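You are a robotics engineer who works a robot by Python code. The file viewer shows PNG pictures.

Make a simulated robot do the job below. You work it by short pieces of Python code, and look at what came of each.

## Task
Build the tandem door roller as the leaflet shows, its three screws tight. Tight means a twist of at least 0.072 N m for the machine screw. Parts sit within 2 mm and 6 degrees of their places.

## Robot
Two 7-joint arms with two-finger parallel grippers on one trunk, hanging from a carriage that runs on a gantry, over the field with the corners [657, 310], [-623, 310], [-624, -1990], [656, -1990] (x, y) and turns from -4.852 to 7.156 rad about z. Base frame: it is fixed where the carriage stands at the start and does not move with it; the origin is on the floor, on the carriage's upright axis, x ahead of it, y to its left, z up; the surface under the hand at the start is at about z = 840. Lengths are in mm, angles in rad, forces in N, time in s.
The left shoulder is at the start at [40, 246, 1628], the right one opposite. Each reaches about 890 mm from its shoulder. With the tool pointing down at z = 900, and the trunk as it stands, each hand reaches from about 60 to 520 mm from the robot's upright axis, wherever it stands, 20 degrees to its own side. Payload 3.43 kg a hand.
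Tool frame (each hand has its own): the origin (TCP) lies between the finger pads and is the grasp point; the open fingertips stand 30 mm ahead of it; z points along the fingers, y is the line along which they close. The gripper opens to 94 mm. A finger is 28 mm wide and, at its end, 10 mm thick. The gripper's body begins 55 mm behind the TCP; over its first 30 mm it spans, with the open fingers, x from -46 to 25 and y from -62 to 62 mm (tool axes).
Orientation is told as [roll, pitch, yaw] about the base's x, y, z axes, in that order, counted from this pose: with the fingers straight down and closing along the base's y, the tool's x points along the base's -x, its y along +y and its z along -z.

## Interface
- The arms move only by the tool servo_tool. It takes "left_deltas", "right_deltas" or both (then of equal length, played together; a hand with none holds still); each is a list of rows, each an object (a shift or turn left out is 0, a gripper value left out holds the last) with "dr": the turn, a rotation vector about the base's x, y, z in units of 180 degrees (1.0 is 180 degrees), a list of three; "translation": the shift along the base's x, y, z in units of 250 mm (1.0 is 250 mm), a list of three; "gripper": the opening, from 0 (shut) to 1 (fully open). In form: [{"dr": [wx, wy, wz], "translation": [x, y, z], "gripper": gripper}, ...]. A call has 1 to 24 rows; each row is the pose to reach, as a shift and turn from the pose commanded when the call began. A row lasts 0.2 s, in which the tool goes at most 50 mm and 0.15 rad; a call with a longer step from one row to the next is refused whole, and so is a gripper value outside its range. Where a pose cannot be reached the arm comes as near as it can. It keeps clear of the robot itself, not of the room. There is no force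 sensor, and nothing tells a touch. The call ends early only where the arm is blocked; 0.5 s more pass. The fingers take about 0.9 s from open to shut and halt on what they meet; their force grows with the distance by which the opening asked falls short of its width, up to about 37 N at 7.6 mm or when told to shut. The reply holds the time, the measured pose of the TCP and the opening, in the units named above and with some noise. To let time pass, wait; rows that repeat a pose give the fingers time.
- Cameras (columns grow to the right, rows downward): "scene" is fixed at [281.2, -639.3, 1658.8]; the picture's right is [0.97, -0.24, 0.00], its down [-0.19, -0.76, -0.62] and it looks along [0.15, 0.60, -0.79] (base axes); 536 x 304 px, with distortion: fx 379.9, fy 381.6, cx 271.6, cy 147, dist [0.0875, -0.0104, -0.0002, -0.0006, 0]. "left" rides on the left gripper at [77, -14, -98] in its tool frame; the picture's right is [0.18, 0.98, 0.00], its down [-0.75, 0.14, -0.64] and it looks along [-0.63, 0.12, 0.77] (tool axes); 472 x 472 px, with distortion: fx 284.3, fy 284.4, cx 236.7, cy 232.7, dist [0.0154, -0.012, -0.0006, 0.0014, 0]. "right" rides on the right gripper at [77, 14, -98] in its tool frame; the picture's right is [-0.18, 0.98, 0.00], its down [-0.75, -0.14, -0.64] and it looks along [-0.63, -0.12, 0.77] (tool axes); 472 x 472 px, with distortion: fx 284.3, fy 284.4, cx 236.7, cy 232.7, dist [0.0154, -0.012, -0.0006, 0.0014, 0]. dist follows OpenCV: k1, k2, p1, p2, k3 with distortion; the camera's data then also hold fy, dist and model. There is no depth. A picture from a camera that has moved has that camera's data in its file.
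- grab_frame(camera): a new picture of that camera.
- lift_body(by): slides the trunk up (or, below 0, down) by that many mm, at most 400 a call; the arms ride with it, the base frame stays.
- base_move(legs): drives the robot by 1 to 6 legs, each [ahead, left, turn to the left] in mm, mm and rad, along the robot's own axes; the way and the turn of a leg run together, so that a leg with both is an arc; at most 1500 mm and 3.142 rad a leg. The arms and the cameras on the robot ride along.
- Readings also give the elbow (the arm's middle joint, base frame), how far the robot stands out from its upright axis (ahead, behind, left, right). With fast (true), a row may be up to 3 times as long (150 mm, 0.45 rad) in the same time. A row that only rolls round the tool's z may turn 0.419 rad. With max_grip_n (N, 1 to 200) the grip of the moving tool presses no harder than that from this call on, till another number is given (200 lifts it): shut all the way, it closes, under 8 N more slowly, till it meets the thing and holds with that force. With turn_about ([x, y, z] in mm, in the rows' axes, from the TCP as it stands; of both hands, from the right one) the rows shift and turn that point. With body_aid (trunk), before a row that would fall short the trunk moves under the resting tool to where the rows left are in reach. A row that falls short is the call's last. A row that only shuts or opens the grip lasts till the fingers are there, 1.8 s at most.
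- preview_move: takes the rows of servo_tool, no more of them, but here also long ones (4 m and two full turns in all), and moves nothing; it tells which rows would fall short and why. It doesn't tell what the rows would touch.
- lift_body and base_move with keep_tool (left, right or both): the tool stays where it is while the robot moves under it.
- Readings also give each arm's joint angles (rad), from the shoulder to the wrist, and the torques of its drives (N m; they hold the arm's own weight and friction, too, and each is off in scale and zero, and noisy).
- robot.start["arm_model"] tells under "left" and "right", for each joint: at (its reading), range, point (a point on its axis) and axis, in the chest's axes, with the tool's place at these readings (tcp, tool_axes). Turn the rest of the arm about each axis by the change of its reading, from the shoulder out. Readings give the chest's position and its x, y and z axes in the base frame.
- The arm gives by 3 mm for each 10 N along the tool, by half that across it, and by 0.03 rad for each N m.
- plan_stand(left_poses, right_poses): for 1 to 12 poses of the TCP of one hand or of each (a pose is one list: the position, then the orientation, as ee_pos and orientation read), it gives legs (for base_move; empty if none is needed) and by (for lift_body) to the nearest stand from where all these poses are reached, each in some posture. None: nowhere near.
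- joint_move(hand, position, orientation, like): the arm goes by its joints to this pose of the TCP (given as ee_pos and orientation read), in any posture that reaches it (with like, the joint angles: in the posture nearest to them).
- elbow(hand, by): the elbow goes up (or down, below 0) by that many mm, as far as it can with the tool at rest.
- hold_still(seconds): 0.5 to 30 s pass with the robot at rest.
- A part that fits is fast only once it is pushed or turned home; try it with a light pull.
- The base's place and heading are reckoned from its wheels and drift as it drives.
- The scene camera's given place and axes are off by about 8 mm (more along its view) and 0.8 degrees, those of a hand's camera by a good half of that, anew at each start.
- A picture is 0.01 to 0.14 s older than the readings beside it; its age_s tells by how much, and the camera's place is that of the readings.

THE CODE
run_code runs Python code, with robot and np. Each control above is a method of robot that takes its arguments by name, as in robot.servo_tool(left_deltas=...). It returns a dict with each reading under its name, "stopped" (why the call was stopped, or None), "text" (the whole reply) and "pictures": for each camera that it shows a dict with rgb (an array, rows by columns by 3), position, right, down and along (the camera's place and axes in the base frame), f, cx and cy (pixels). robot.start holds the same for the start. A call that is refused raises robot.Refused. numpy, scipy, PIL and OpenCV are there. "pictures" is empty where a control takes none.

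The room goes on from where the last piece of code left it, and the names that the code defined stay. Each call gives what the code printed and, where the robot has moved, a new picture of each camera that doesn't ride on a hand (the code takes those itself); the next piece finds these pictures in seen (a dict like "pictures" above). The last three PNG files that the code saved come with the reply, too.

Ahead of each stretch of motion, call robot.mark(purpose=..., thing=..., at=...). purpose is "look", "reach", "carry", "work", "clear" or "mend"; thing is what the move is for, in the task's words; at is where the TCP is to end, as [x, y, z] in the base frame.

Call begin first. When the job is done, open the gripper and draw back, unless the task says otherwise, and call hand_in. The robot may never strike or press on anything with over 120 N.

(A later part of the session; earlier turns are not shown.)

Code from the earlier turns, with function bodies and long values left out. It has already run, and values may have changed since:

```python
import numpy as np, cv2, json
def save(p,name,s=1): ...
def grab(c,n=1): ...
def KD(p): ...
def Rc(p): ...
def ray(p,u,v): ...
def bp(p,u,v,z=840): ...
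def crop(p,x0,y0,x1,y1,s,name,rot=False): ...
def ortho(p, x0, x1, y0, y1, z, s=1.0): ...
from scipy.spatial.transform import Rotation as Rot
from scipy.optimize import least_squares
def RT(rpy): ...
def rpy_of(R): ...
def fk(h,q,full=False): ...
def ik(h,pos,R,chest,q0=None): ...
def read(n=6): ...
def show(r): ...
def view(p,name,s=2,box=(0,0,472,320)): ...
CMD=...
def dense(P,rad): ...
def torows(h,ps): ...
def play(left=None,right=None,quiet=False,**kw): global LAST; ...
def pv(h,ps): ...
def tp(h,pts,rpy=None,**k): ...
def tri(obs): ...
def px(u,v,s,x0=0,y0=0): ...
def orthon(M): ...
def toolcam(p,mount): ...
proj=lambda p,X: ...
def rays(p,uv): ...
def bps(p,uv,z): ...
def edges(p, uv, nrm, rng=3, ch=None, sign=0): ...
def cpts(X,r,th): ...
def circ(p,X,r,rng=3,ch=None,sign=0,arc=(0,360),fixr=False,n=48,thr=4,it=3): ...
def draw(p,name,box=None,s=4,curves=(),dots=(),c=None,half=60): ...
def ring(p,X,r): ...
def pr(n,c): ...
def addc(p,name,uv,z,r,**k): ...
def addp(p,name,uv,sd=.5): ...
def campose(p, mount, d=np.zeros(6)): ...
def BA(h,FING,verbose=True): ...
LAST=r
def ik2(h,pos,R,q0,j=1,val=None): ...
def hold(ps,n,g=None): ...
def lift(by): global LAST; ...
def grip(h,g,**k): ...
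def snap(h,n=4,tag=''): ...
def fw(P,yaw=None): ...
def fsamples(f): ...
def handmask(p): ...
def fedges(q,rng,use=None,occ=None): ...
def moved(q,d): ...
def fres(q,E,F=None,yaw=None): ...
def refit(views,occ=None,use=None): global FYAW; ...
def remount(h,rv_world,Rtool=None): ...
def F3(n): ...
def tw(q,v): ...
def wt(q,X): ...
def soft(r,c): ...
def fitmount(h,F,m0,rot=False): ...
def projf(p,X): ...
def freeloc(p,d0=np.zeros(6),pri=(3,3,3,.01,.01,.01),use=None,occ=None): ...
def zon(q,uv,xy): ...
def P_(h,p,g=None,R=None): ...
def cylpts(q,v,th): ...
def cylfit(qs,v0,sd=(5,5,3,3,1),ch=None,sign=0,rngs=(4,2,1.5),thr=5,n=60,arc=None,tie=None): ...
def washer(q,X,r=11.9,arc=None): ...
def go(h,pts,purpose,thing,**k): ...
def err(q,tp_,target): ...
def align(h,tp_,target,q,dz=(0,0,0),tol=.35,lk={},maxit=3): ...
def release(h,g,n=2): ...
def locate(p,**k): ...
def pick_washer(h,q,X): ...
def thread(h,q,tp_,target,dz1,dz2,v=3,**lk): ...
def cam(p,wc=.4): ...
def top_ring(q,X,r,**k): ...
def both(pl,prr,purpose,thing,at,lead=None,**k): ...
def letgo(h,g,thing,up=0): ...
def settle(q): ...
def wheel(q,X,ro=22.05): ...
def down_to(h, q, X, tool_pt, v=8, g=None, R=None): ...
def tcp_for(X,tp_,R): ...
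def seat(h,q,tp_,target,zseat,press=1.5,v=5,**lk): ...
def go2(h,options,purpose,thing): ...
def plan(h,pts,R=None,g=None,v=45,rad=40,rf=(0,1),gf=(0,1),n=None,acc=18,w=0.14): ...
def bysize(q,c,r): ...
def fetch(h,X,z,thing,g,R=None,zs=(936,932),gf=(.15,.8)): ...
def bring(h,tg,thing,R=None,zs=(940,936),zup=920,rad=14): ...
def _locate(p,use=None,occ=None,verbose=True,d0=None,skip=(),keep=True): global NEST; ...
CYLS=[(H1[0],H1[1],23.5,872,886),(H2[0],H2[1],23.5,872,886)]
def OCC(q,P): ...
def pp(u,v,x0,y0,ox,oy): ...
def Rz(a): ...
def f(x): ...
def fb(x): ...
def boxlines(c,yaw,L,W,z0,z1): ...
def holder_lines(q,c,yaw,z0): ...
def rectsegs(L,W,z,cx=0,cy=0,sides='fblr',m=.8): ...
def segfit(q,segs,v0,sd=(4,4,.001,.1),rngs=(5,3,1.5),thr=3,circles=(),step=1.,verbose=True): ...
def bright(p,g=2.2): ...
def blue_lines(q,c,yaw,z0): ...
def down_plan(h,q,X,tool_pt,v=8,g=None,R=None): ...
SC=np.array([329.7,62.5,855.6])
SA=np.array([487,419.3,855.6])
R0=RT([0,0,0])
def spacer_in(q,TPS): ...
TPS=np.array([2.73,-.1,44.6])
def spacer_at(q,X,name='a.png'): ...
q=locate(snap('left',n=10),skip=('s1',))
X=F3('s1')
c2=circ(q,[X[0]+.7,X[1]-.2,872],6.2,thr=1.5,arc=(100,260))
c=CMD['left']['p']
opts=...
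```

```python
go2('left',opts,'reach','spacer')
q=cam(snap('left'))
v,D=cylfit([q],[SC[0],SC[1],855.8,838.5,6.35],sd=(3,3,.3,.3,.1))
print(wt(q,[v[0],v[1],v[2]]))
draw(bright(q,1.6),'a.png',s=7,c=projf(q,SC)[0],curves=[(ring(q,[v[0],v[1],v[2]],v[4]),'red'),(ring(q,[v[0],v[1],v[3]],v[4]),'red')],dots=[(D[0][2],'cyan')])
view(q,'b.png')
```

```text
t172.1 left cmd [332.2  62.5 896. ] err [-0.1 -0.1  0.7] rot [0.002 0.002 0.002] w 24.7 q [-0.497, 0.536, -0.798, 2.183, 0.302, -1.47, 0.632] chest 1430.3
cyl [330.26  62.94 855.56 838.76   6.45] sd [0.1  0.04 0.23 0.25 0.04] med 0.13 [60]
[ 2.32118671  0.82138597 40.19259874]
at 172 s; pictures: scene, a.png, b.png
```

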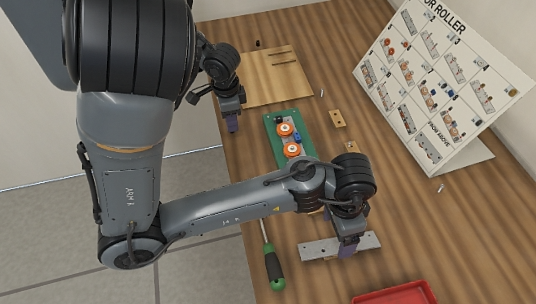

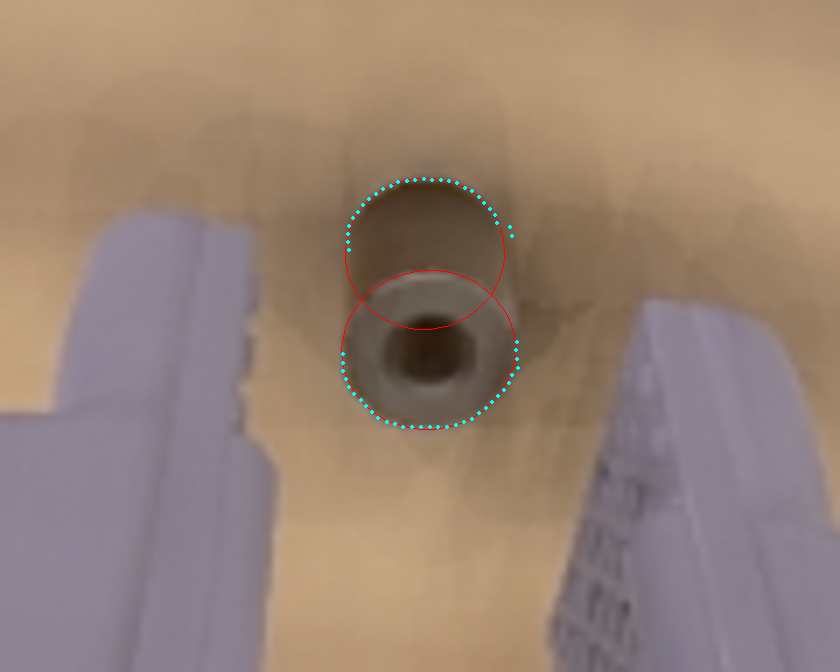

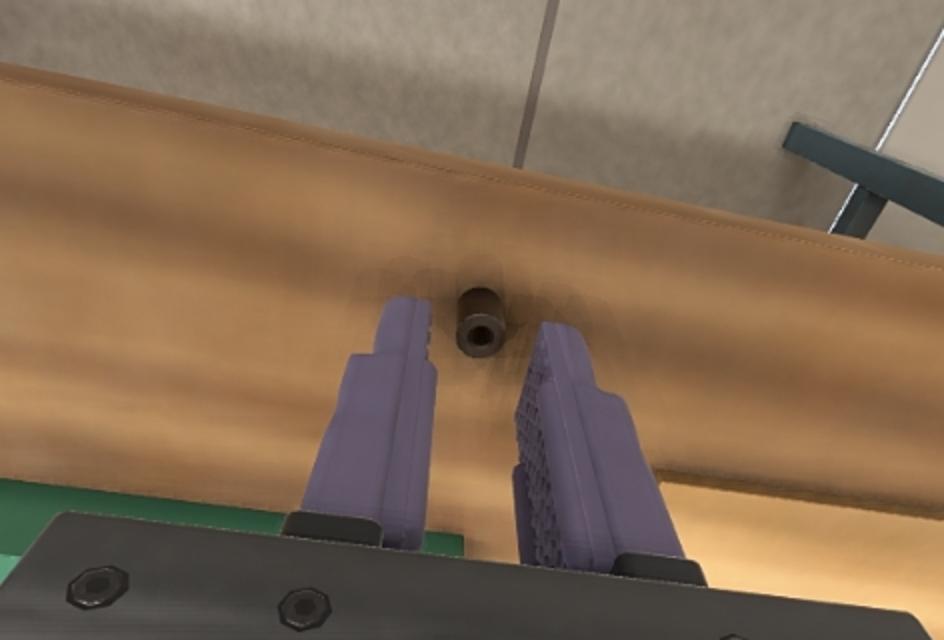

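```python
robot.mark(purpose='reach',thing='spacer',at=[332.5,63.3,883.6])
down_to('left',q,[v[0],v[1],855.6],[2.5,0,27.9],v=8,g=.2)
grip('left',0,max_grip_n=15)
q=cam(snap('left'))
v2,D=cylfit([q],[v[0],v[1],855.6,838.5,6.33],sd=(3,3,.3,.3,.05),arc=(120,240))
print(wt(q,[v2[0],v2[1],v2[2]]),wt(q,[v2[0],v2[1],v2[3]]))
draw(bright(q,1.6),'a.png',s=7,c=projf(q,SC)[0],curves=[(ring(q,[v2[0],v2[1],v2[2]],v2[4]),'red'),(ring(q,[v2[0],v2[1],v2[3]],v2[4]),'red')],dots=[(D[0][2],'cyan')])
```

```text
t173.4 left cmd [332.3  63.4 883.8] err [0.5 0.8 0.3] rot [0.007 0.001 0.002] w 24.0 q [-0.515, 0.511, -0.77, 2.147, 0.293, -1.436, 0.609] chest 1430.3
t174.2 left cmd [332.3  63.4 883.8] err [0.4 0.8 0.2] rot [0.007 0.001 0.002] w 11.9 q [-0.515, 0.511, -0.77, 2.147, 0.293, -1.436, 0.609] chest 1430.3
cyl [330.45  64.   855.6  838.5    6.33] sd [0.15 0.1  0.3  0.3  0.05] med 0.07 [17]
[ 1.94926896  0.05004298 27.65235853] [ 1.93435589 -0.04671794 44.75576728]
at 174 s; pictures: scene, a.png
```

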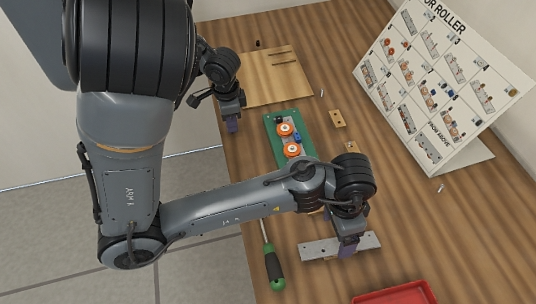

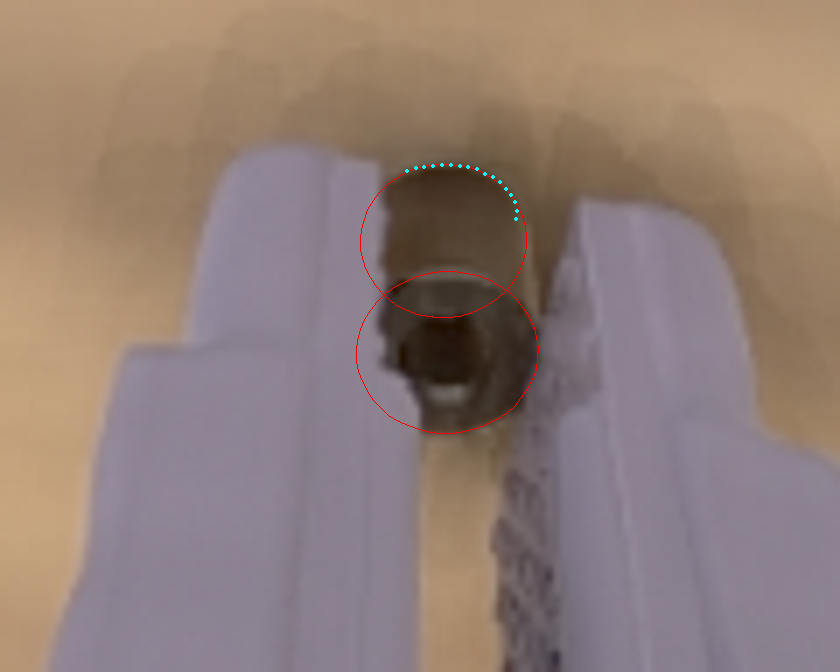

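```python
TPS=np.array([1.75,-.05,45.1])
tg=tcp_for([*F3('s0')[:2],876],TPS,R0)+[-.3,0,0]
bring('left',tg,'spacer',R=R0,zs=(940,936),zup=925,rad=10)
q=locate(snap('left'),skip=('s0','s1'))
t,D=spacer_in(q,TPS); print(err(q,TPS,F3('s0')))
X=tw(q,TPS)
draw(bright(q,1.4),'a.png',s=7,c=projf(q,X)[0],curves=[(ring(q,X,6.33),'red'),(ring(q,X+[0,0,17.3],6.33),'red'),(ring(q,F3('s0'),2.35),'lime')],dots=[(D[0][2],'cyan')])
draw(q,'b.png',s=3,dots=[(e[2],'red') for e in q['E']])
```

```text
t176.3 left cmd [464.1 -40.7 921.1] err [-2.2  1.1  0.8] rot [0.007 0.001 0.002] w 11.9 q [-0.119, 0.183, -0.824, 1.923, 0.234, -1.717, 0.611] chest 1430.3
loc T [464.   -40.51 921.5 ] T-cmd [-0.11  0.17  0.4 ] rpy [0.0057 0.0021 0.0031] med 0.08 n 203 sd [0.05 0.1  0.03] nest [-0.271  0.037  0.002] s2 r1 r2 r3 r4 pn pf pl pr ff fl fr 
cyl [462.14 -40.29 893.46 876.41   6.33] sd [0.05 0.08 0.01 0.01 0.01] med 0.06 [17]
bottom in tool [ 1.76e+00 -3.00e-02  4.51e+01] bore in tool [ 1.73 -0.91 28.04]
(array([ 0.50367114, -0.42051895]), array([462.15323432, -40.30515508, 876.40782109]))
at 176 s; pictures: scene, a.png, b.png
```

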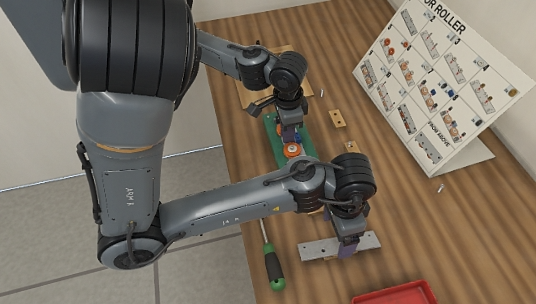

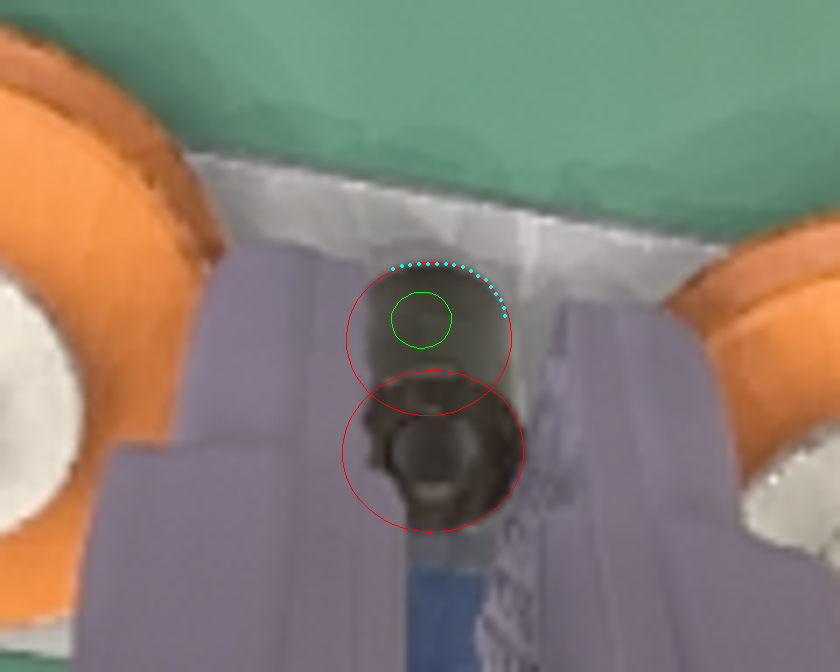

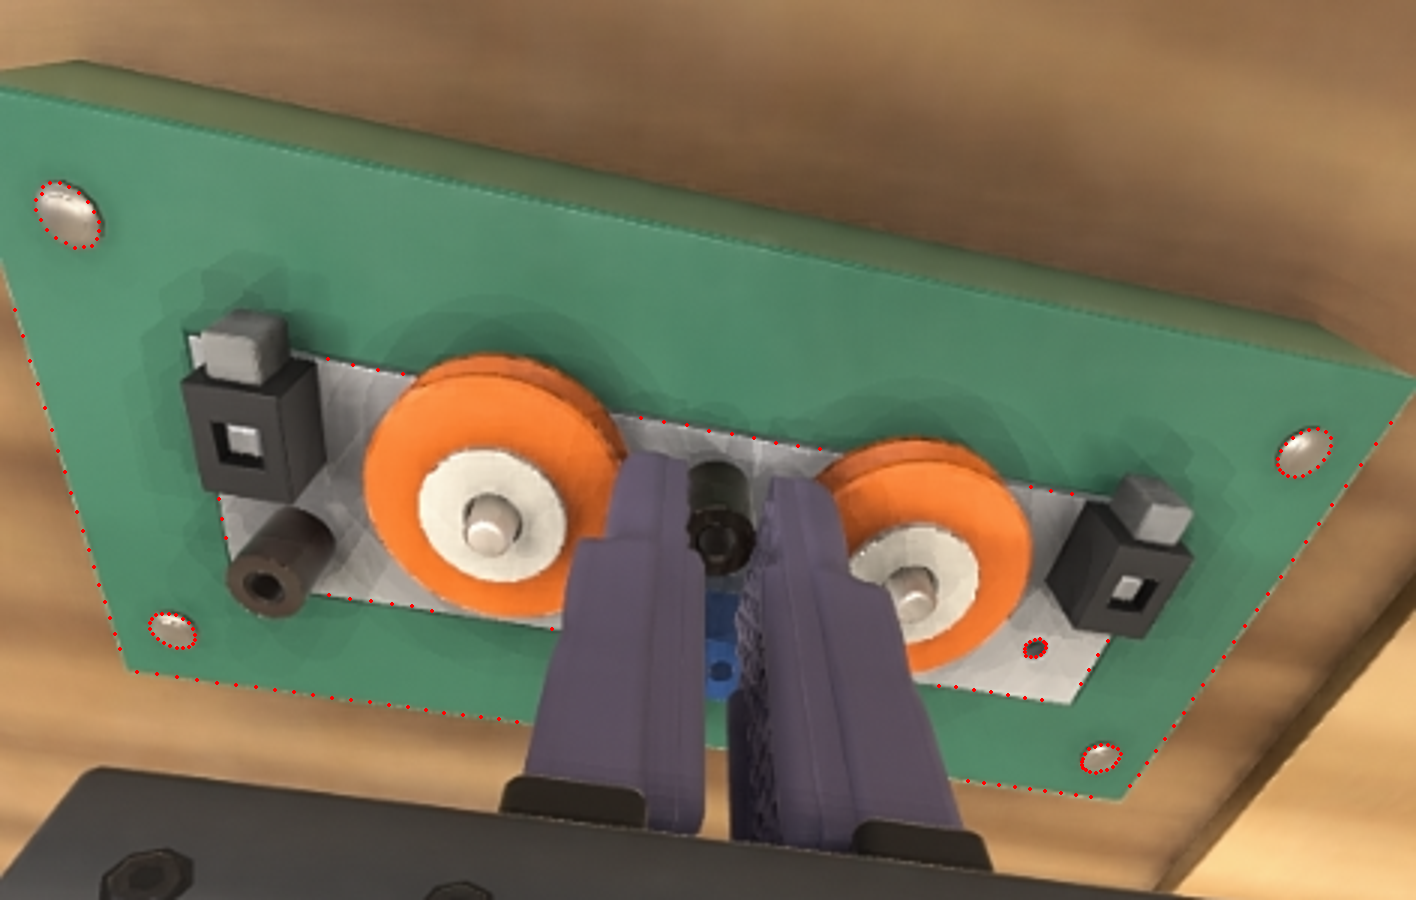

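```python
robot.mark(purpose='carry',thing='spacer',at=[464.2,-41.1,917.2])
c0=CMD['left']['p']
play(left=plan('left',[c0+[.1,-.4,-1.5],c0+[.1,-.4,-3.9]],v=3,rad=.5))
q=locate(snap('left'),skip=('s0','s1')); t,D=spacer_in(q,TPS); print(err(q,TPS,F3('s0')))
```

```text
t176.9 left cmd [464.2 -41.1 917.2] err [-0.  -0.8  1.1] rot [0.005 0.001 0.002] w 11.9 q [-0.12, 0.178, -0.822, 1.911, 0.234, -1.707, 0.609] chest 1430.3
loc T [464.74 -41.32 917.87] T-cmd [ 0.54 -0.24  0.67] rpy [0.005  0.0003 0.0032] med 0.07 n 198 sd [0.05 0.1  0.03] nest [-0.23   0.018  0.002] s2 r1 r2 r3 r4 pn pf pl ff fl fr 
cyl [462.96 -41.1  889.82 872.77   6.33] sd [0.05 0.09 0.01 0.01 0.01] med 0.06 [16]
bottom in tool [ 1.77 -0.   45.1 ] bore in tool [ 1.7  -0.92 28.05]
(array([-0.32263563,  0.42483034]), array([462.97954109, -41.15050437, 872.77236371]))
at 177 s; pictures: scene
```

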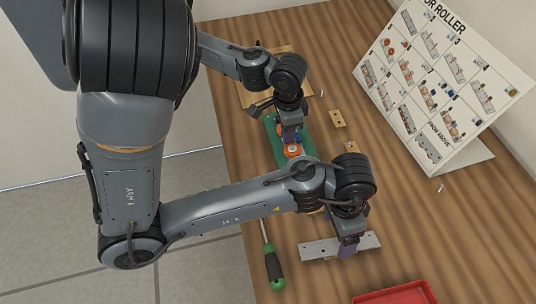

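```python
c0=CMD['left']['p']
play(left=plan('left',[c0+[-.35,.25,-.2],c0+[-.35,.25,-1.2]],v=1.2,rad=.2))
q=locate(snap('left'),skip=('s0','s1')); t,D=spacer_in(q,TPS); print(err(q,TPS,F3('s0')))
```

```text
t177.4 left cmd [463.9 -40.8 916. ] err [ 0.4 -1.1  2.1] rot [0.005 0.001 0.002] w 11.8 q [-0.119, 0.18, -0.822, 1.911, 0.234, -1.707, 0.609] chest 1430.3
loc T [464.83 -41.28 917.64] T-cmd [ 0.97 -0.45  1.64] rpy [ 0.0051 -0.      0.0028] med 0.07 n 197 sd [0.05 0.1  0.03] nest [-0.209  0.038  0.002] s2 r1 r2 r3 r4 pn pf pl ff fl fr 
cyl [463.06 -41.06 889.59 872.54   6.33] sd [0.05 0.09 0.01 0.01 0.01] med 0.06 [16]
bottom in tool [ 1.77 -0.   45.1 ] bore in tool [ 1.72 -0.92 28.05]
(array([-0.42150925,  0.37635997]), array([463.07841471, -41.10203401, 872.54474188]))
at 177 s; pictures: scene
```

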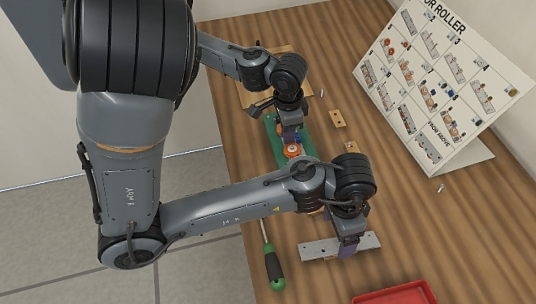

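```python
TPS=np.array([1.55,0,45.55])
c0=CMD['left']['p']
play(left=plan('left',[c0+[-.1,.1,1.4],c0+[-.25,.15,1.4]],v=1.5,rad=.1))
q=locate(snap('left'),skip=('s0','s1')); t,D=spacer_in(q,TPS); print(err(q,TPS,F3('s0')))
```

```text
t177.9 left cmd [463.6 -40.7 917.4] err [ 0.7 -1.2  0.6] rot [0.007 0.001 0.002] w 11.9 q [-0.119, 0.178, -0.822, 1.909, 0.234, -1.707, 0.609] chest 1430.3
loc T [464.89 -41.34 917.61] T-cmd [ 1.28 -0.66  0.21] rpy [0.0061 0.001  0.0033] med 0.07 n 198 sd [0.05 0.1  0.03] nest [-0.213  0.055  0.002] s2 r1 r2 r3 r4 pn pf pl ff fl fr 
cyl [463.27 -41.02 889.12 872.07   6.33] sd [0.05 0.09 0.01 0.01 0.01] med 0.05 [16]
bottom in tool [1.570e+00 4.000e-02 4.555e+01] bore in tool [ 1.49 -0.87 28.49]
(array([-0.63705888,  0.33980928]), array([463.29396434, -41.06548332, 872.06627457]))
at 178 s; pictures: scene
```

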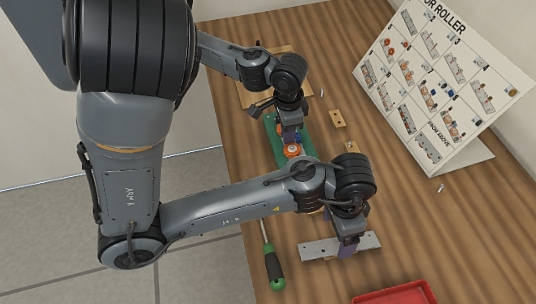

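```python
c0=CMD['left']['p']
play(left=plan('left',[c0+[-.55,.3,.2]],v=1.5))
q=locate(snap('left'),skip=('s0','s1')); t,D=spacer_in(q,TPS); print(err(q,TPS,F3('s0')))
```

```text
t178.4 left cmd [463.1 -40.4 917.6] err [ 0.6 -1.4  0.7] rot [0.005 0.001 0.002] w 11.9 q [-0.12, 0.18, -0.824, 1.913, 0.234, -1.707, 0.611] chest 1430.3
loc T [464.25 -41.19 917.84] T-cmd [ 1.2  -0.82  0.24] rpy [0.0053 0.0008 0.0033] med 0.07 n 197 sd [0.05 0.11 0.03] nest [-0.249  0.017  0.003] s2 r1 r2 r3 r4 pn pf pl ff fl fr 
cyl [462.64 -40.91 889.34 872.29   6.33] sd [0.05 0.09 0.01 0.01 0.01] med 0.06 [16]
bottom in tool [1.570e+00 4.000e-02 4.555e+01] bore in tool [ 1.47 -0.88 28.5 ]
(array([-0.00986483,  0.22752434]), array([462.66677029, -40.95319837, 872.28851085]))
at 178 s; pictures: scene
```

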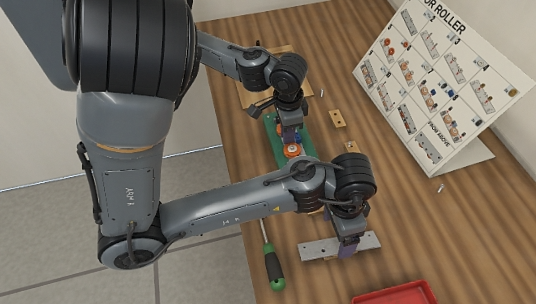

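```python
letgo('left',.19,'spacer')
q=locate(snap('left',n=6),skip=('s0','s1'))
def spacer_at(q,X,name='a.png'):
    c=circ(q,[X[0],X[1],889.3],6.3,thr=1.5); pr('top',c); print('  off',(c['X']-X)[:2].round(2))
    c2=circ(q,[X[0],X[1],872],6.2,thr=1.5,arc=(100,260)); pr('bot',c2); print('  off',(c2['X']-X)[:2].round(2))
    draw(bright(q,1.6),name,s=9,half=45,c=projf(q,[X[0],X[1],882])[0],dots=[(c['e'],'yellow'),(c2['e'],'cyan')],curves=[(ring(q,[X[0],X[1],889.3],3.05),'lime')])
spacer_at(q,F3('s0'))
c=CMD['left']['p']
opts=[([[c[0],c[1],zz],[SA[0]+2.5,SA[1],zz-10],[SA[0]+2.5,SA[1],896]],dict(rad=12,g=.28,gf=(.3,.8),R=R0)) for zz in (941,938)]
for pts,k in opts: print(tp('left',pts,[0,0,0],rad=12))
```

```text
loc T [464.55 -40.66 917.86] T-cmd [ 1.49 -0.28  0.26] rpy [ 0.0056 -0.0003  0.0036] med 0.07 n 194 sd [0.05 0.1  0.03] nest [-0.209  0.052  0.002] s2 r1 r2 r3 r4 pn pf pl ff fl fr 
top [462.25 -41.03 889.3 ] r 6.39 med 0.07 n 47
  off [-0.4 -0.3]
bot [462.32 -41.01 872.  ] r 6.19 med 0.06 n 21
  off [-0.34 -0.29]
every row is in reach
every row is in reach
at 179 s; pictures: scene, a.png
```

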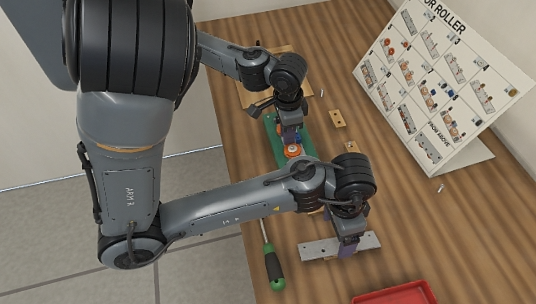

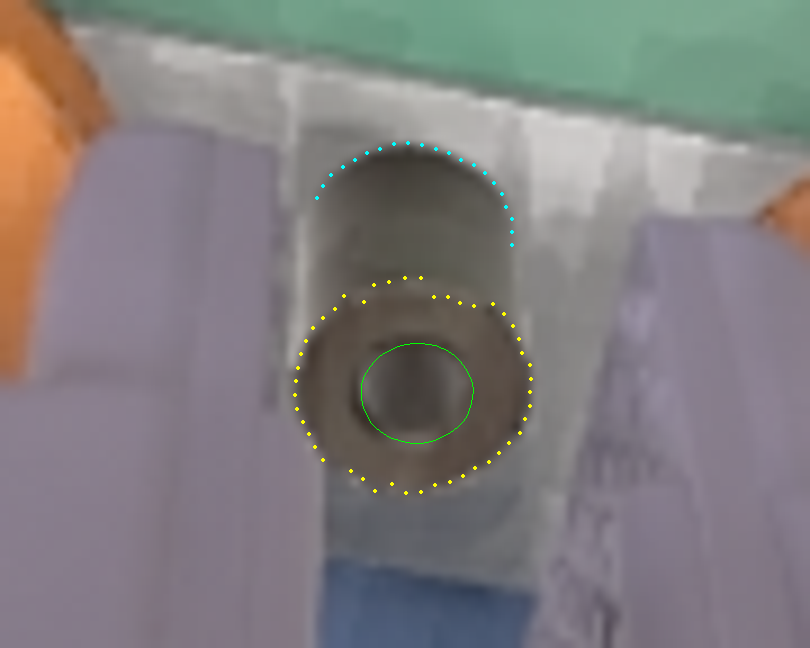

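```python
CYLS.append((462.4,-41,7.5,872,890))
go2('left',opts,'reach','spacer')
q=cam(snap('left'))
v,D=cylfit([q],[SA[0],SA[1],855.8,838.5,6.4],sd=(4,4,.3,.3,.1),rngs=(6,4,2,1.5))
print(wt(q,[v[0],v[1],v[2]]))
draw(bright(q,1.6),'a.png',s=7,c=projf(q,SA)[0],curves=[(ring(q,[v[0],v[1],v[2]],v[4]),'red'),(ring(q,[v[0],v[1],v[3]],v[4]),'red')],dots=[(D[0][2],'cyan')])
view(q,'b.png')
```

```text
t182.4 left cmd [489.5 419.3 896. ] err [-2.  -0.3  1.3] rot [-0.002  0.002 -0.003] w 25.8 q [-0.098, -0.061, 0.698, 1.763, 0.182, -1.655, -0.88] chest 1430.3
cyl [488.14 420.54 855.49 838.78   6.41] sd [0.11 0.04 0.23 0.25 0.04] med 0.09 [60]
[-0.16645644  1.30400292 40.81123573]
at 182 s; pictures: scene, a.png, b.png
```

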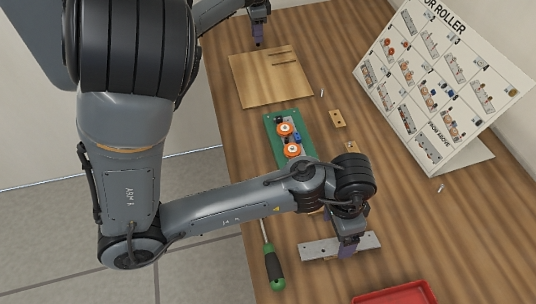

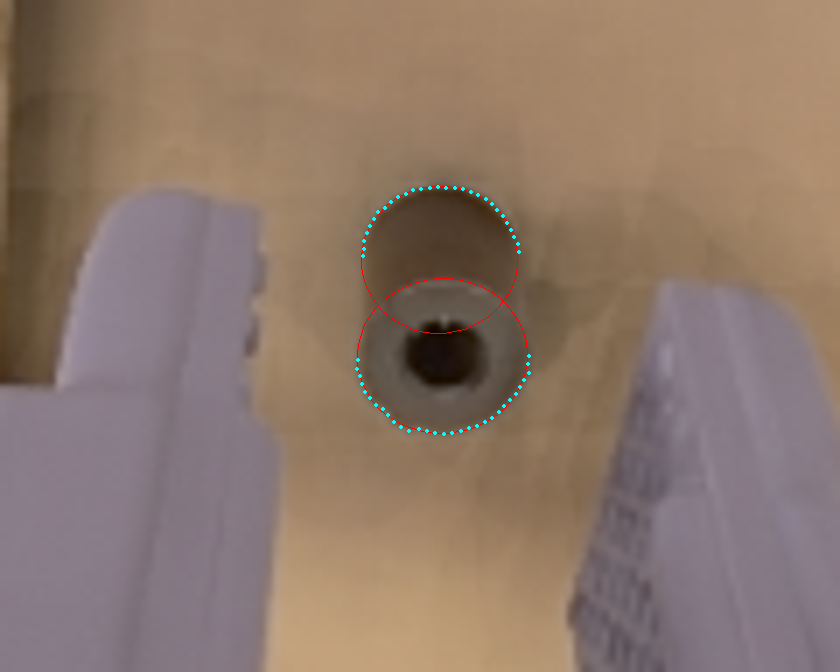

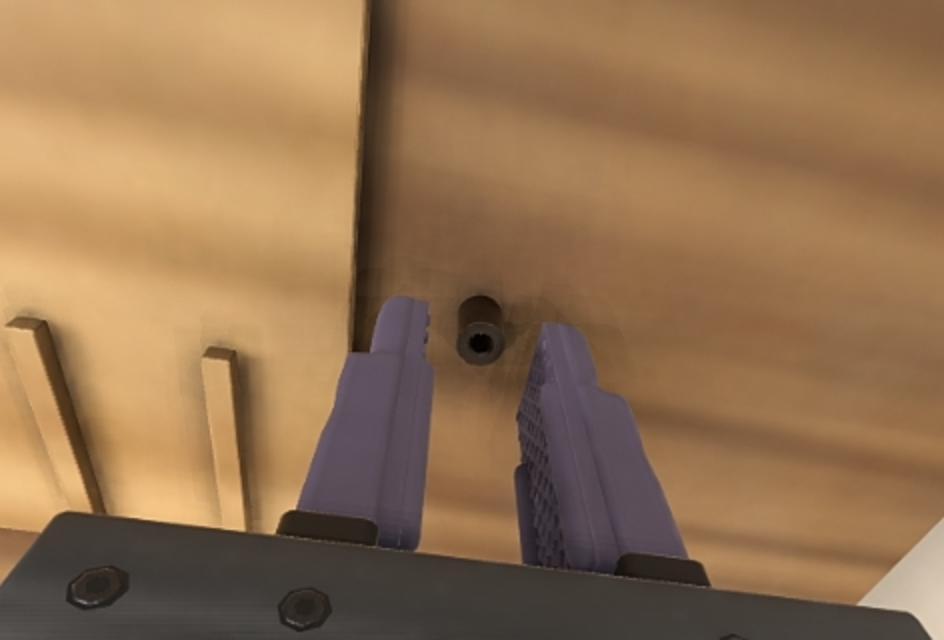

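```python
robot.mark(purpose='reach',thing='spacer',at=[492,420.6,883])
down_to('left',q,[v[0],v[1],855.6],[3,0,27.5],v=8,g=.2)
grip('left',0,max_grip_n=15)
q=cam(snap('left'))
v2,D=cylfit([q],[v[0],v[1],855.6,838.5,6.33],sd=(3,3,.3,.3,.05),arc=(120,240))
TPS=wt(q,[v2[0],v2[1],v2[3]]); print(TPS); w=LAST['left_gripper_width']
draw(bright(q,1.6),'c.png',s=7,c=projf(q,SA)[0],curves=[(ring(q,[v2[0],v2[1],v2[2]],v2[4]),'red'),(ring(q,[v2[0],v2[1],v2[3]],v2[4]),'red')],dots=[(D[0][2],'cyan')])
assert 11<w<13 and abs(TPS[1])<.5
TPS=TPS+[-.25,0,.6]
tg=tcp_for([*F3('s2')[:2],875],TPS,R0)+[-.3,0,0]
bring('left',tg,'spacer',R=R0,zs=(940,936),zup=920,rad=12)
q=locate(snap('left'),skip=('s0','s1','s2'))
t,D=spacer_in(q,TPS); print(err(q,TPS,F3('s2')))
X=tw(q,TPS)
draw(bright(q,1.4),'a.png',s=7,c=projf(q,X)[0],curves=[(ring(q,X,6.33),'red'),(ring(q,X+[0,0,17.3],6.33),'red'),(ring(q,F3('s2'),2.35),'lime')],dots=[(D[0][2],'cyan')])
draw(q,'b.png',s=3,dots=[(e[2],'red') for e in q['E']])
```

```text
t183.3 left cmd [492.6 420.5 882.8] err [-0.7 -0.8  0. ] rot [-0.002  0.002 -0.003] w 18.8 q [-0.08, -0.056, 0.702, 1.707, 0.178, -1.614, -0.881] chest 1430.3
t184.1 left cmd [492.6 420.5 882.8] err [-0.7 -0.9  0. ] rot [-0.002  0.002 -0.003] w 12.0 q [-0.08, -0.056, 0.702, 1.709, 0.178, -1.614, -0.881] chest 1430.3
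cyl [488.06 419.97 855.6  838.49   6.33] sd [0.14 0.07 0.3  0.3  0.05] med 0.07 [19]
[ 4.17040937  0.1101709  43.85001295]
t187.1 left cmd [490.3  33.4 919.5] err [-0.4 -0.2  0.5] rot [-0.002  0.004 -0.003] w 11.9 q [-0.213, 0.185, -0.585, 1.974, 0.281, -1.702, 0.332] chest 1430.7
loc T [490.03  32.74 919.87] T-cmd [-0.23 -0.62  0.42] rpy [ 0.0001  0.0031 -0.0013] med 0.06 n 102 sd [0.09 0.1  0.16] nest [-0.238 -0.108  0.002] r1 pn pf pl ff fl 
cyl [486.02  32.85 892.48 875.43   6.33] sd [0.04 0.08 0.01 0.01 0.01] med 0.08 [18]
bottom in tool [ 3.87  0.1  44.45] bore in tool [ 3.86 -1.02 27.4 ]
(array([0.67075374, 0.60966134]), array([485.97336682,  32.86271072, 875.43166437]))
at 187 s; pictures: scene, c.png, a.png, b.png
```

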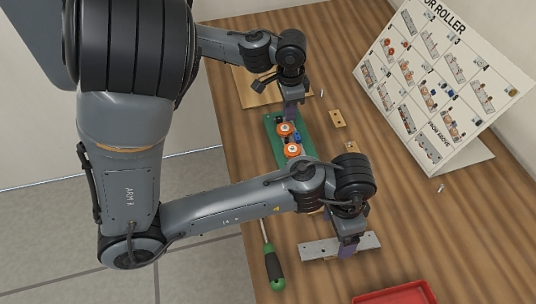

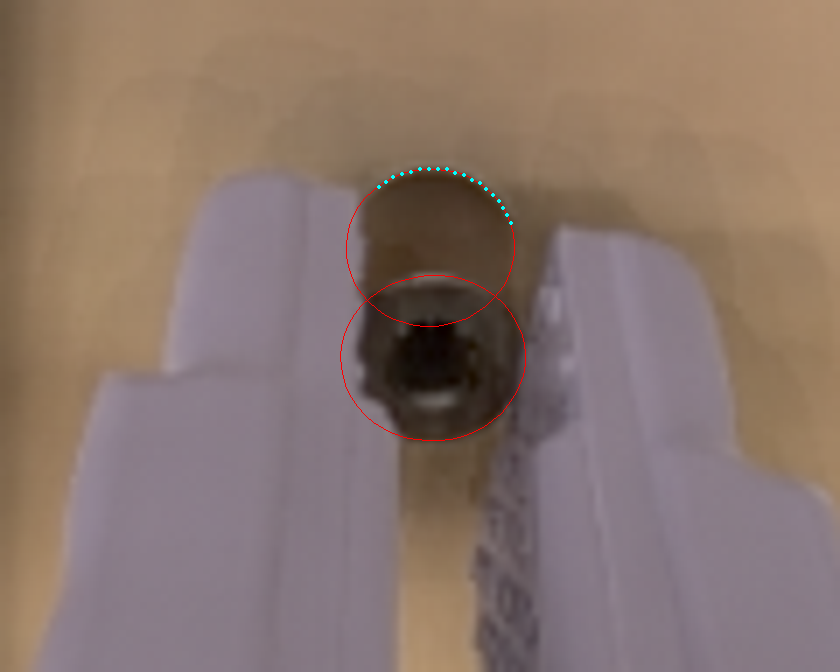

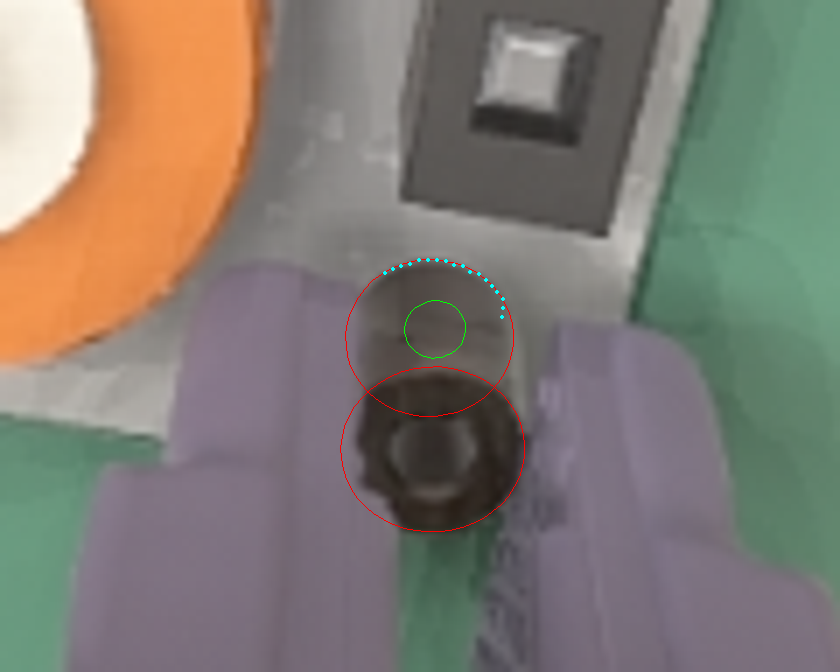

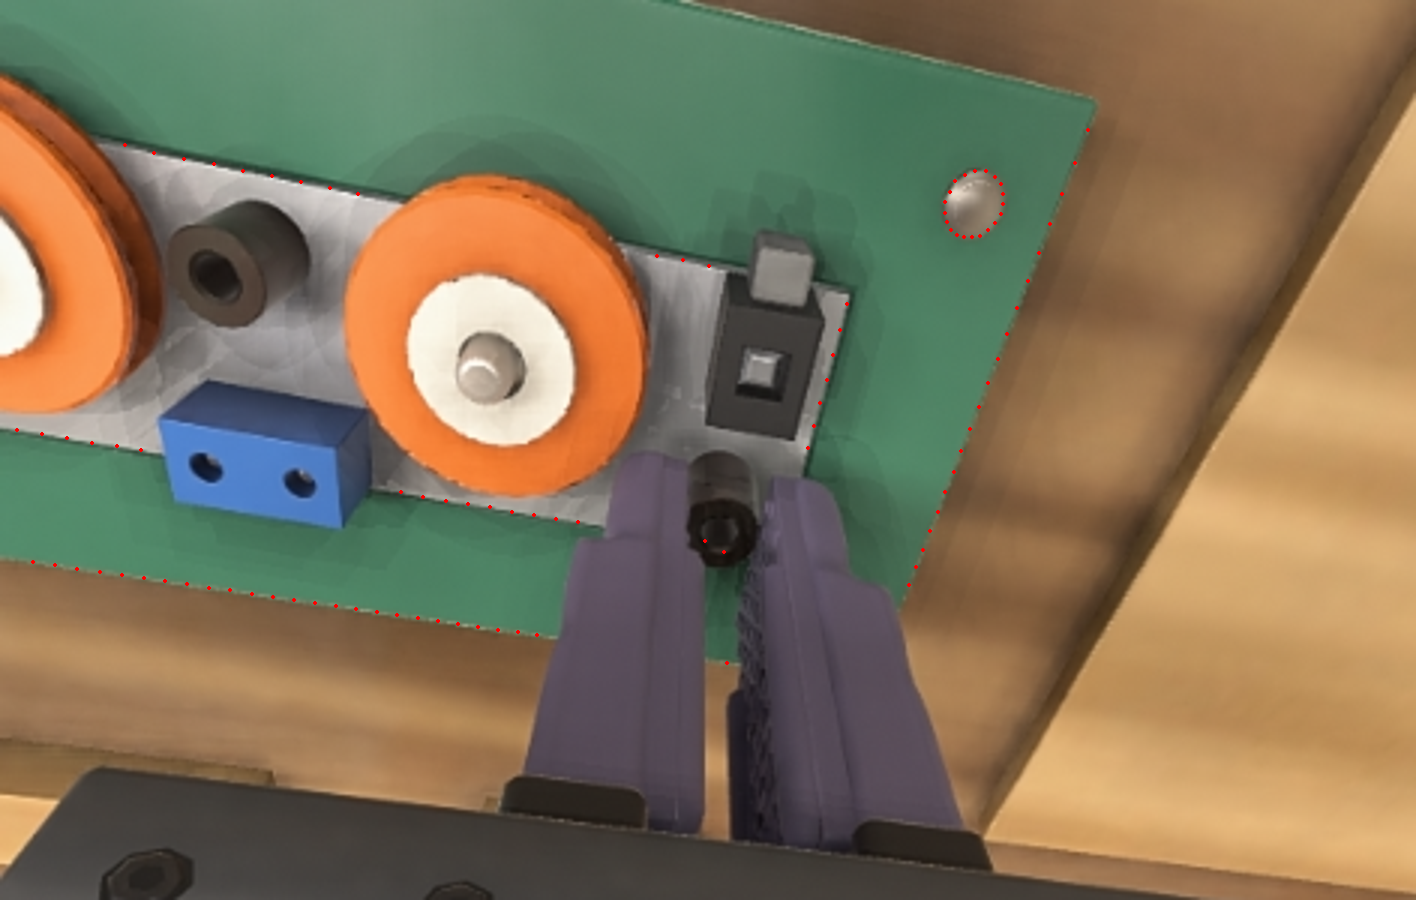

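```python
robot.mark(purpose='carry',thing='spacer',at=[490.5,34,916.5])
TPS=np.array([3.87,.1,44.45])
c0=CMD['left']['p']
play(left=plan('left',[c0+[.25,.55,-1.2],c0+[.25,.55,-3.0]],v=2.5,rad=.4))
q=locate(snap('left'),skip=('s0','s1','s2')); t,D=spacer_in(q,TPS); print(err(q,TPS,F3('s2')))
```

```text
t187.9 left cmd [490.5  33.9 916.5] err [ 0.5 -0.9  0.7] rot [-0.002  0.004 -0.003] w 11.9 q [-0.215, 0.18, -0.578, 1.963, 0.281, -1.693, 0.325] chest 1430.7
loc T [490.82  33.51 916.51] T-cmd [ 0.31 -0.4   0.06] rpy [-0.0013  0.0034 -0.0018] med 0.06 n 100 sd [0.08 0.09 0.15] nest [-0.252 -0.171  0.002] r1 pn pf pl ff fl 
cyl [486.79  33.59 889.12 872.07   6.33] sd [0.04 0.07 0.01 0.01 0.01] med 0.06 [18]
bottom in tool [ 3.88  0.13 44.45] bore in tool [ 3.85 -1.01 27.4 ]
(array([-0.15687114, -0.09069238]), array([486.8009917 ,  33.56306445, 872.07278762]))
at 188 s; pictures: scene
```

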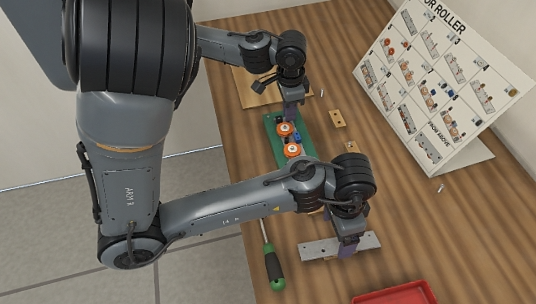

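```python
letgo('left',.19,'spacer')
q=locate(snap('left',n=6),skip=('s0','s1','s2')); spacer_at(q,F3('s2'))
CYLS.append((486.7,33.5,7.5,872,890))
qr=cam(snap('right',n=10)); PCV2=qr
view(qr,'b.png',s=3)
print(qr['T'],rpy_of(qr['RT']))
```

```text
loc T [491.12  33.48 916.39] T-cmd [ 0.6  -0.43 -0.06] rpy [-0.0016  0.0026 -0.0018] med 0.06 n 102 sd [0.08 0.09 0.15] nest [-0.226 -0.182  0.002] r1 pn pf pl ff fl 
top [487.12  33.63 889.3 ] r 6.35 med 0.1 n 46
  off [0.48 0.15]
bot [486.87  33.55 872.  ] r 6.14 med 0.04 n 20
  off [0.23 0.08]
[ 489.56077776 -334.03024622  931.88764   ] [0.00124601 0.00340037 0.00453949]
at 189 s; pictures: scene, a.png, b.png
```

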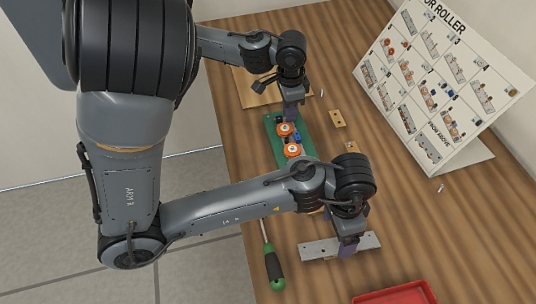

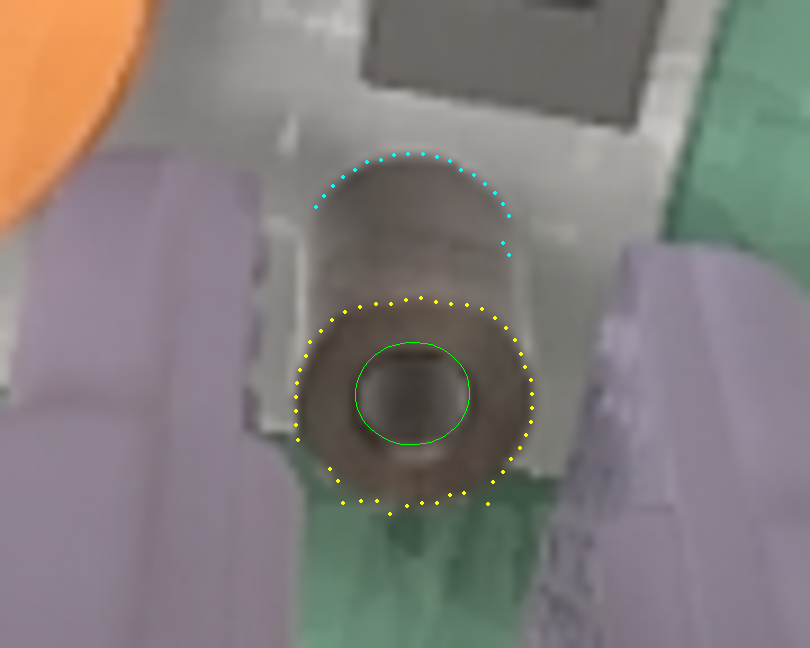

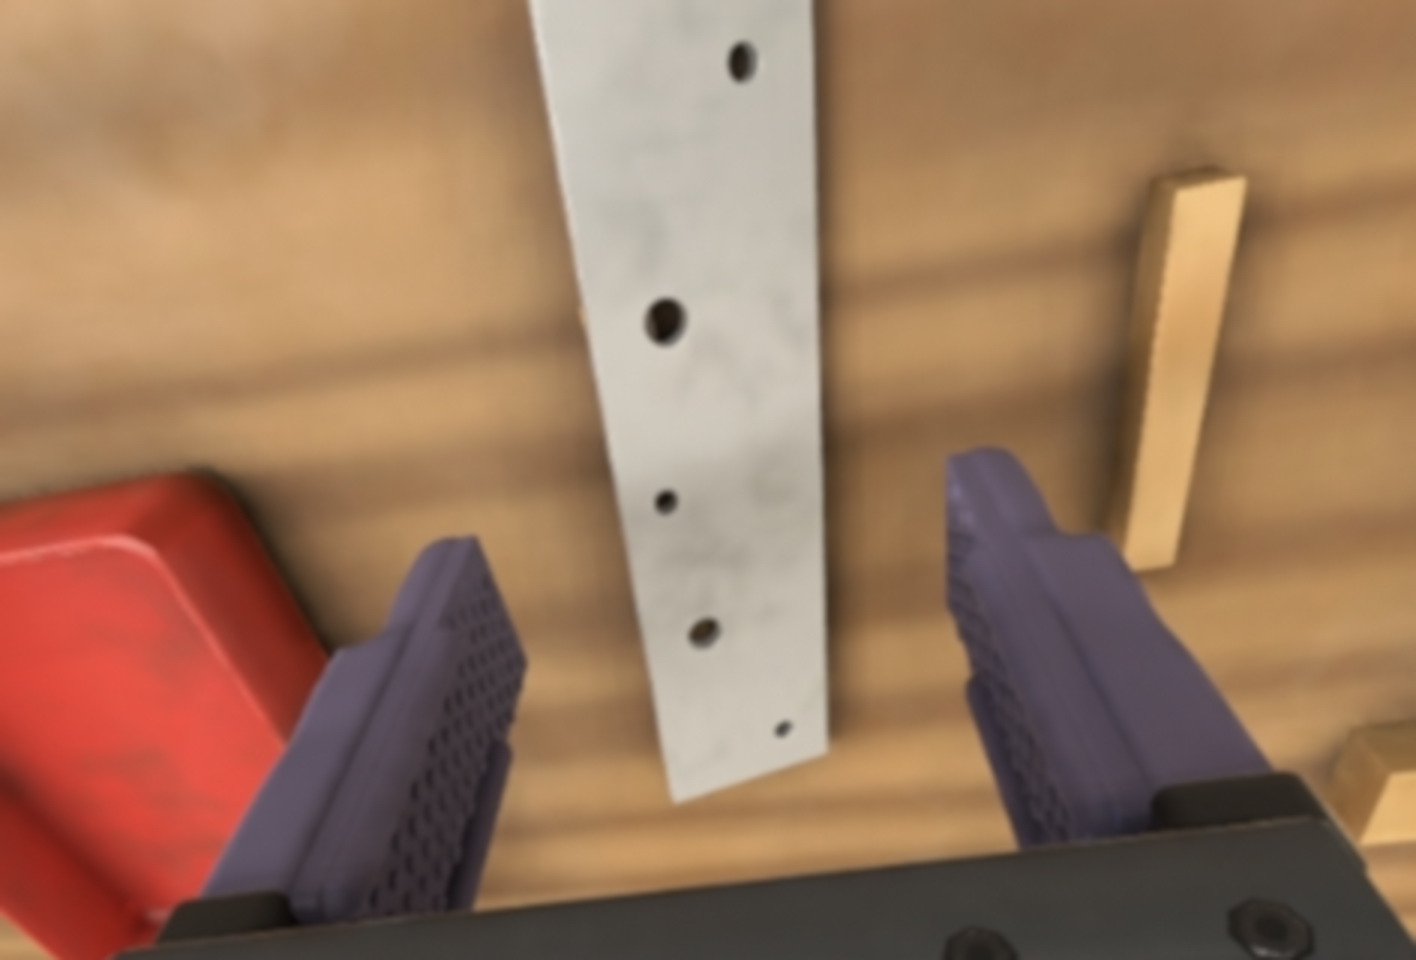

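```python
PC0=np.array([476.13,-40.7,0])
CH=[(-8.5,-36.05,4.2),(-8.5,36.05,4.2),(-13.47,0,2.75),(10.53,-74.2,2.75),(10.53,74.2,2.75)]
def covermodel(W=47.0,L=176.2,rb=4.2,rs=2.75):
    P=[];T=[];lab=[]
    for k,(a,b) in enumerate([((-W/2,-L/2+2),(-W/2,L/2-2)),((W/2,-L/2+2),(W/2,L/2-2)),((-W/2+2,-L/2),(W/2-2,-L/2)),((-W/2+2,L/2),(W/2-2,L/2))]):
        a=np.array([*a,0.]);b=np.array([*b,0.]); n=int(np.linalg.norm(b-a)/3)
        for t in np.linspace(0,1,n): P.append(a+(b-a)*t); T.append((b-a)/np.linalg.norm(b-a)); lab.append(k)
    for k,(x,y,r) in enumerate(CH):
        r=rb if r>4 else rs
        for t in np.linspace(0,2*np.pi,20,endpoint=False): P.append([x+r*np.cos(t),y+r*np.sin(t),0]); T.append([-np.sin(t),np.cos(t),0]); lab.append(4+k)
    return np.array(P),np.array(T),np.array(lab)
def cW(v,P): return P@(Rot.from_rotvec(v[3:6]).as_matrix()).T+v[:3]
def coverfit(qs,v0,sd=(5,5,5,.2,.2,.2),rngs=(6,4,2.5,2),use=None,thr=4,free=False,verbose=True,occ=None):
    v=np.r_[np.array(v0,float),47.0,176.2,4.2,2.75]; m0=v.copy(); SD=np.r_[sd,([1,1,.5,.5] if free else [.01,.01,.5,.5])]
    for rng in rngs:
        P,T,lab=covermodel(*v[6:]); D=[]
        if len(P)!=len(covermodel()[0]): pass
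        for q in qs:
            if q.get('mask') is None: q['mask']=handmask(q)
            uv=projf(q,cW(v,P)); tg=projf(q,cW(v,P+.1*T))-uv; nr=np.c_[tg[:,1],-tg[:,0]]; nr/=np.linalg.norm(nr,axis=1)[:,None]
            H,Wd=q['rgb'].shape[:2]
            ok=(uv[:,0]>4)&(uv[:,0]<Wd-4)&(uv[:,1]>4)&(uv[:,1]<H-4)&((cW(v,P)-q['position'])@q['along']>10); ok[ok]=~q['mask'][uv[ok,1].astype(int),uv[ok,0].astype(int)]
            if use is not None: ok&=np.isin(lab,use)
            if occ is not None: ok&=~occ(q,cW(v,P))
            e,s=edges(q,uv,nr,rng,[0,.3,1],0); ok&=s>thr; D.append((q,ok,e[ok],nr[ok]))
        P0,T0,_=covermodel()
        def Pof(v):
            P=P0.copy(); P[lab0==0,0]=-v[6]/2; P[lab0==1,0]=v[6]/2; P[lab0==2,1]=-v[7]/2; P[lab0==3,1]=v[7]/2
            for k,(x,y,r) in enumerate(CH):
                m=lab0==4+k; P[m,:2]=[x,y]+(P0[m,:2]-[x,y])*((v[8]/4.2) if r>4 else v[9]/2.75)
            return P
        f=lambda v:np.concatenate([soft(np.sum((projf(q,cW(v,Pof(v)[ok]))-e)*nr,1)/.25,max(1,rng-1)) for q,ok,e,nr in D if ok.any()]+[(v-m0)/SD])
        so=least_squares(f,v,x_scale=[1,1,1,.01,.01,.01,1,1,1,1]); v=so.x
    s=np.sqrt(np.diag(np.linalg.inv(so.jac.T@so.jac)))
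    if verbose: print('cover',v[:3].round(2),'rpy',Rot.from_rotvec(v[3:6]).as_euler('xyz').round(4),'dims',v[6:].round(2),'sd',s[:6].round(3),'med',round(np.median(np.abs(so.fun))*.25,2),[int(d[1].sum()) for d in D])
    return v[:6],D
_P,_T,lab0=covermodel()
_cm=covermodel
def covermodel(W=47.0,L=176.2,rb=4.2,rs=2.75):
    P=_P.copy(); P[lab0==0,0]=-W/2; P[lab0==1,0]=W/2; P[lab0==2,1]=-L/2; P[lab0==3,1]=L/2
    for k,(x,y,r) in enumerate(CH):
        m=lab0==4+k; P[m,:2]=[x,y]+(_P[m,:2]-[x,y])*((rb/4.2) if r>4 else rs/2.75)
    return P,_T,lab0
obs=[(px(665,321,3),(-8.5,36.05)),(px(704,632,3),(-8.5,-36.05)),(px(666,501,3),(-13.47,0)),(px(741,61,3),(10.53,74.2)),(px(783,728,3),(10.53,-74.2)),(px(675,802,3),(-23.5,-88.1)),(px(828,751,3),(23.5,-88.1))]
U=np.array([o[0] for o in obs]); PP=np.array([[*o[1],0] for o in obs])
so=least_squares(lambda v:(projf(qr,cW(v,PP))-U).ravel(),[492,-340,850,0,0,np.pi/2]); print(so.x,so.fun.round(2))
VC,D=coverfit([qr],so.x,rngs=(3,2),free=True)
VC,D=coverfit([qr],so.x,rngs=(3,2))
P,_,_=covermodel()
draw(qr,'a.png',s=3,dots=[(D[0][2],'red'),(projf(qr,cW(VC,P)),'cyan')])
print(cW(VC,np.array([[-23.5,0,0],[23.5,0,0],[0,88,0],[0,-88,0]])).round(2))
```

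```text
[ 4.98089281e+02 -3.34470122e+02  8.52461752e+02 -2.91727775e-01
  2.68523266e-01  1.47382678e+00] [ 0.    0.04  0.28  0.07 -0.05 -0.07 -0.06 -0.02  0.27 -0.03 -0.15 -0.05
 -0.28  0.07]
cover [ 498.17 -334.53  852.72] rpy [-0.0314  0.3709  1.4827] dims [ 47.96 176.86   4.02   2.46] sd [0.052 0.02  0.135 0.004 0.003 0.001] med 0.1 [224]
cover [ 498.1  -334.58  853.39] rpy [-0.0234  0.3299  1.4867] dims [ 47.01 176.2    3.93   2.51] sd [0.043 0.022 0.109 0.002 0.003 0.   ] med 0.15 [224]
[[ 496.23 -356.73  861.  ]
 [ 499.97 -312.42  845.78]
 [ 410.38 -327.85  851.44]
 [ 585.82 -341.31  855.34]]
at 189 s; pictures: a.png
```

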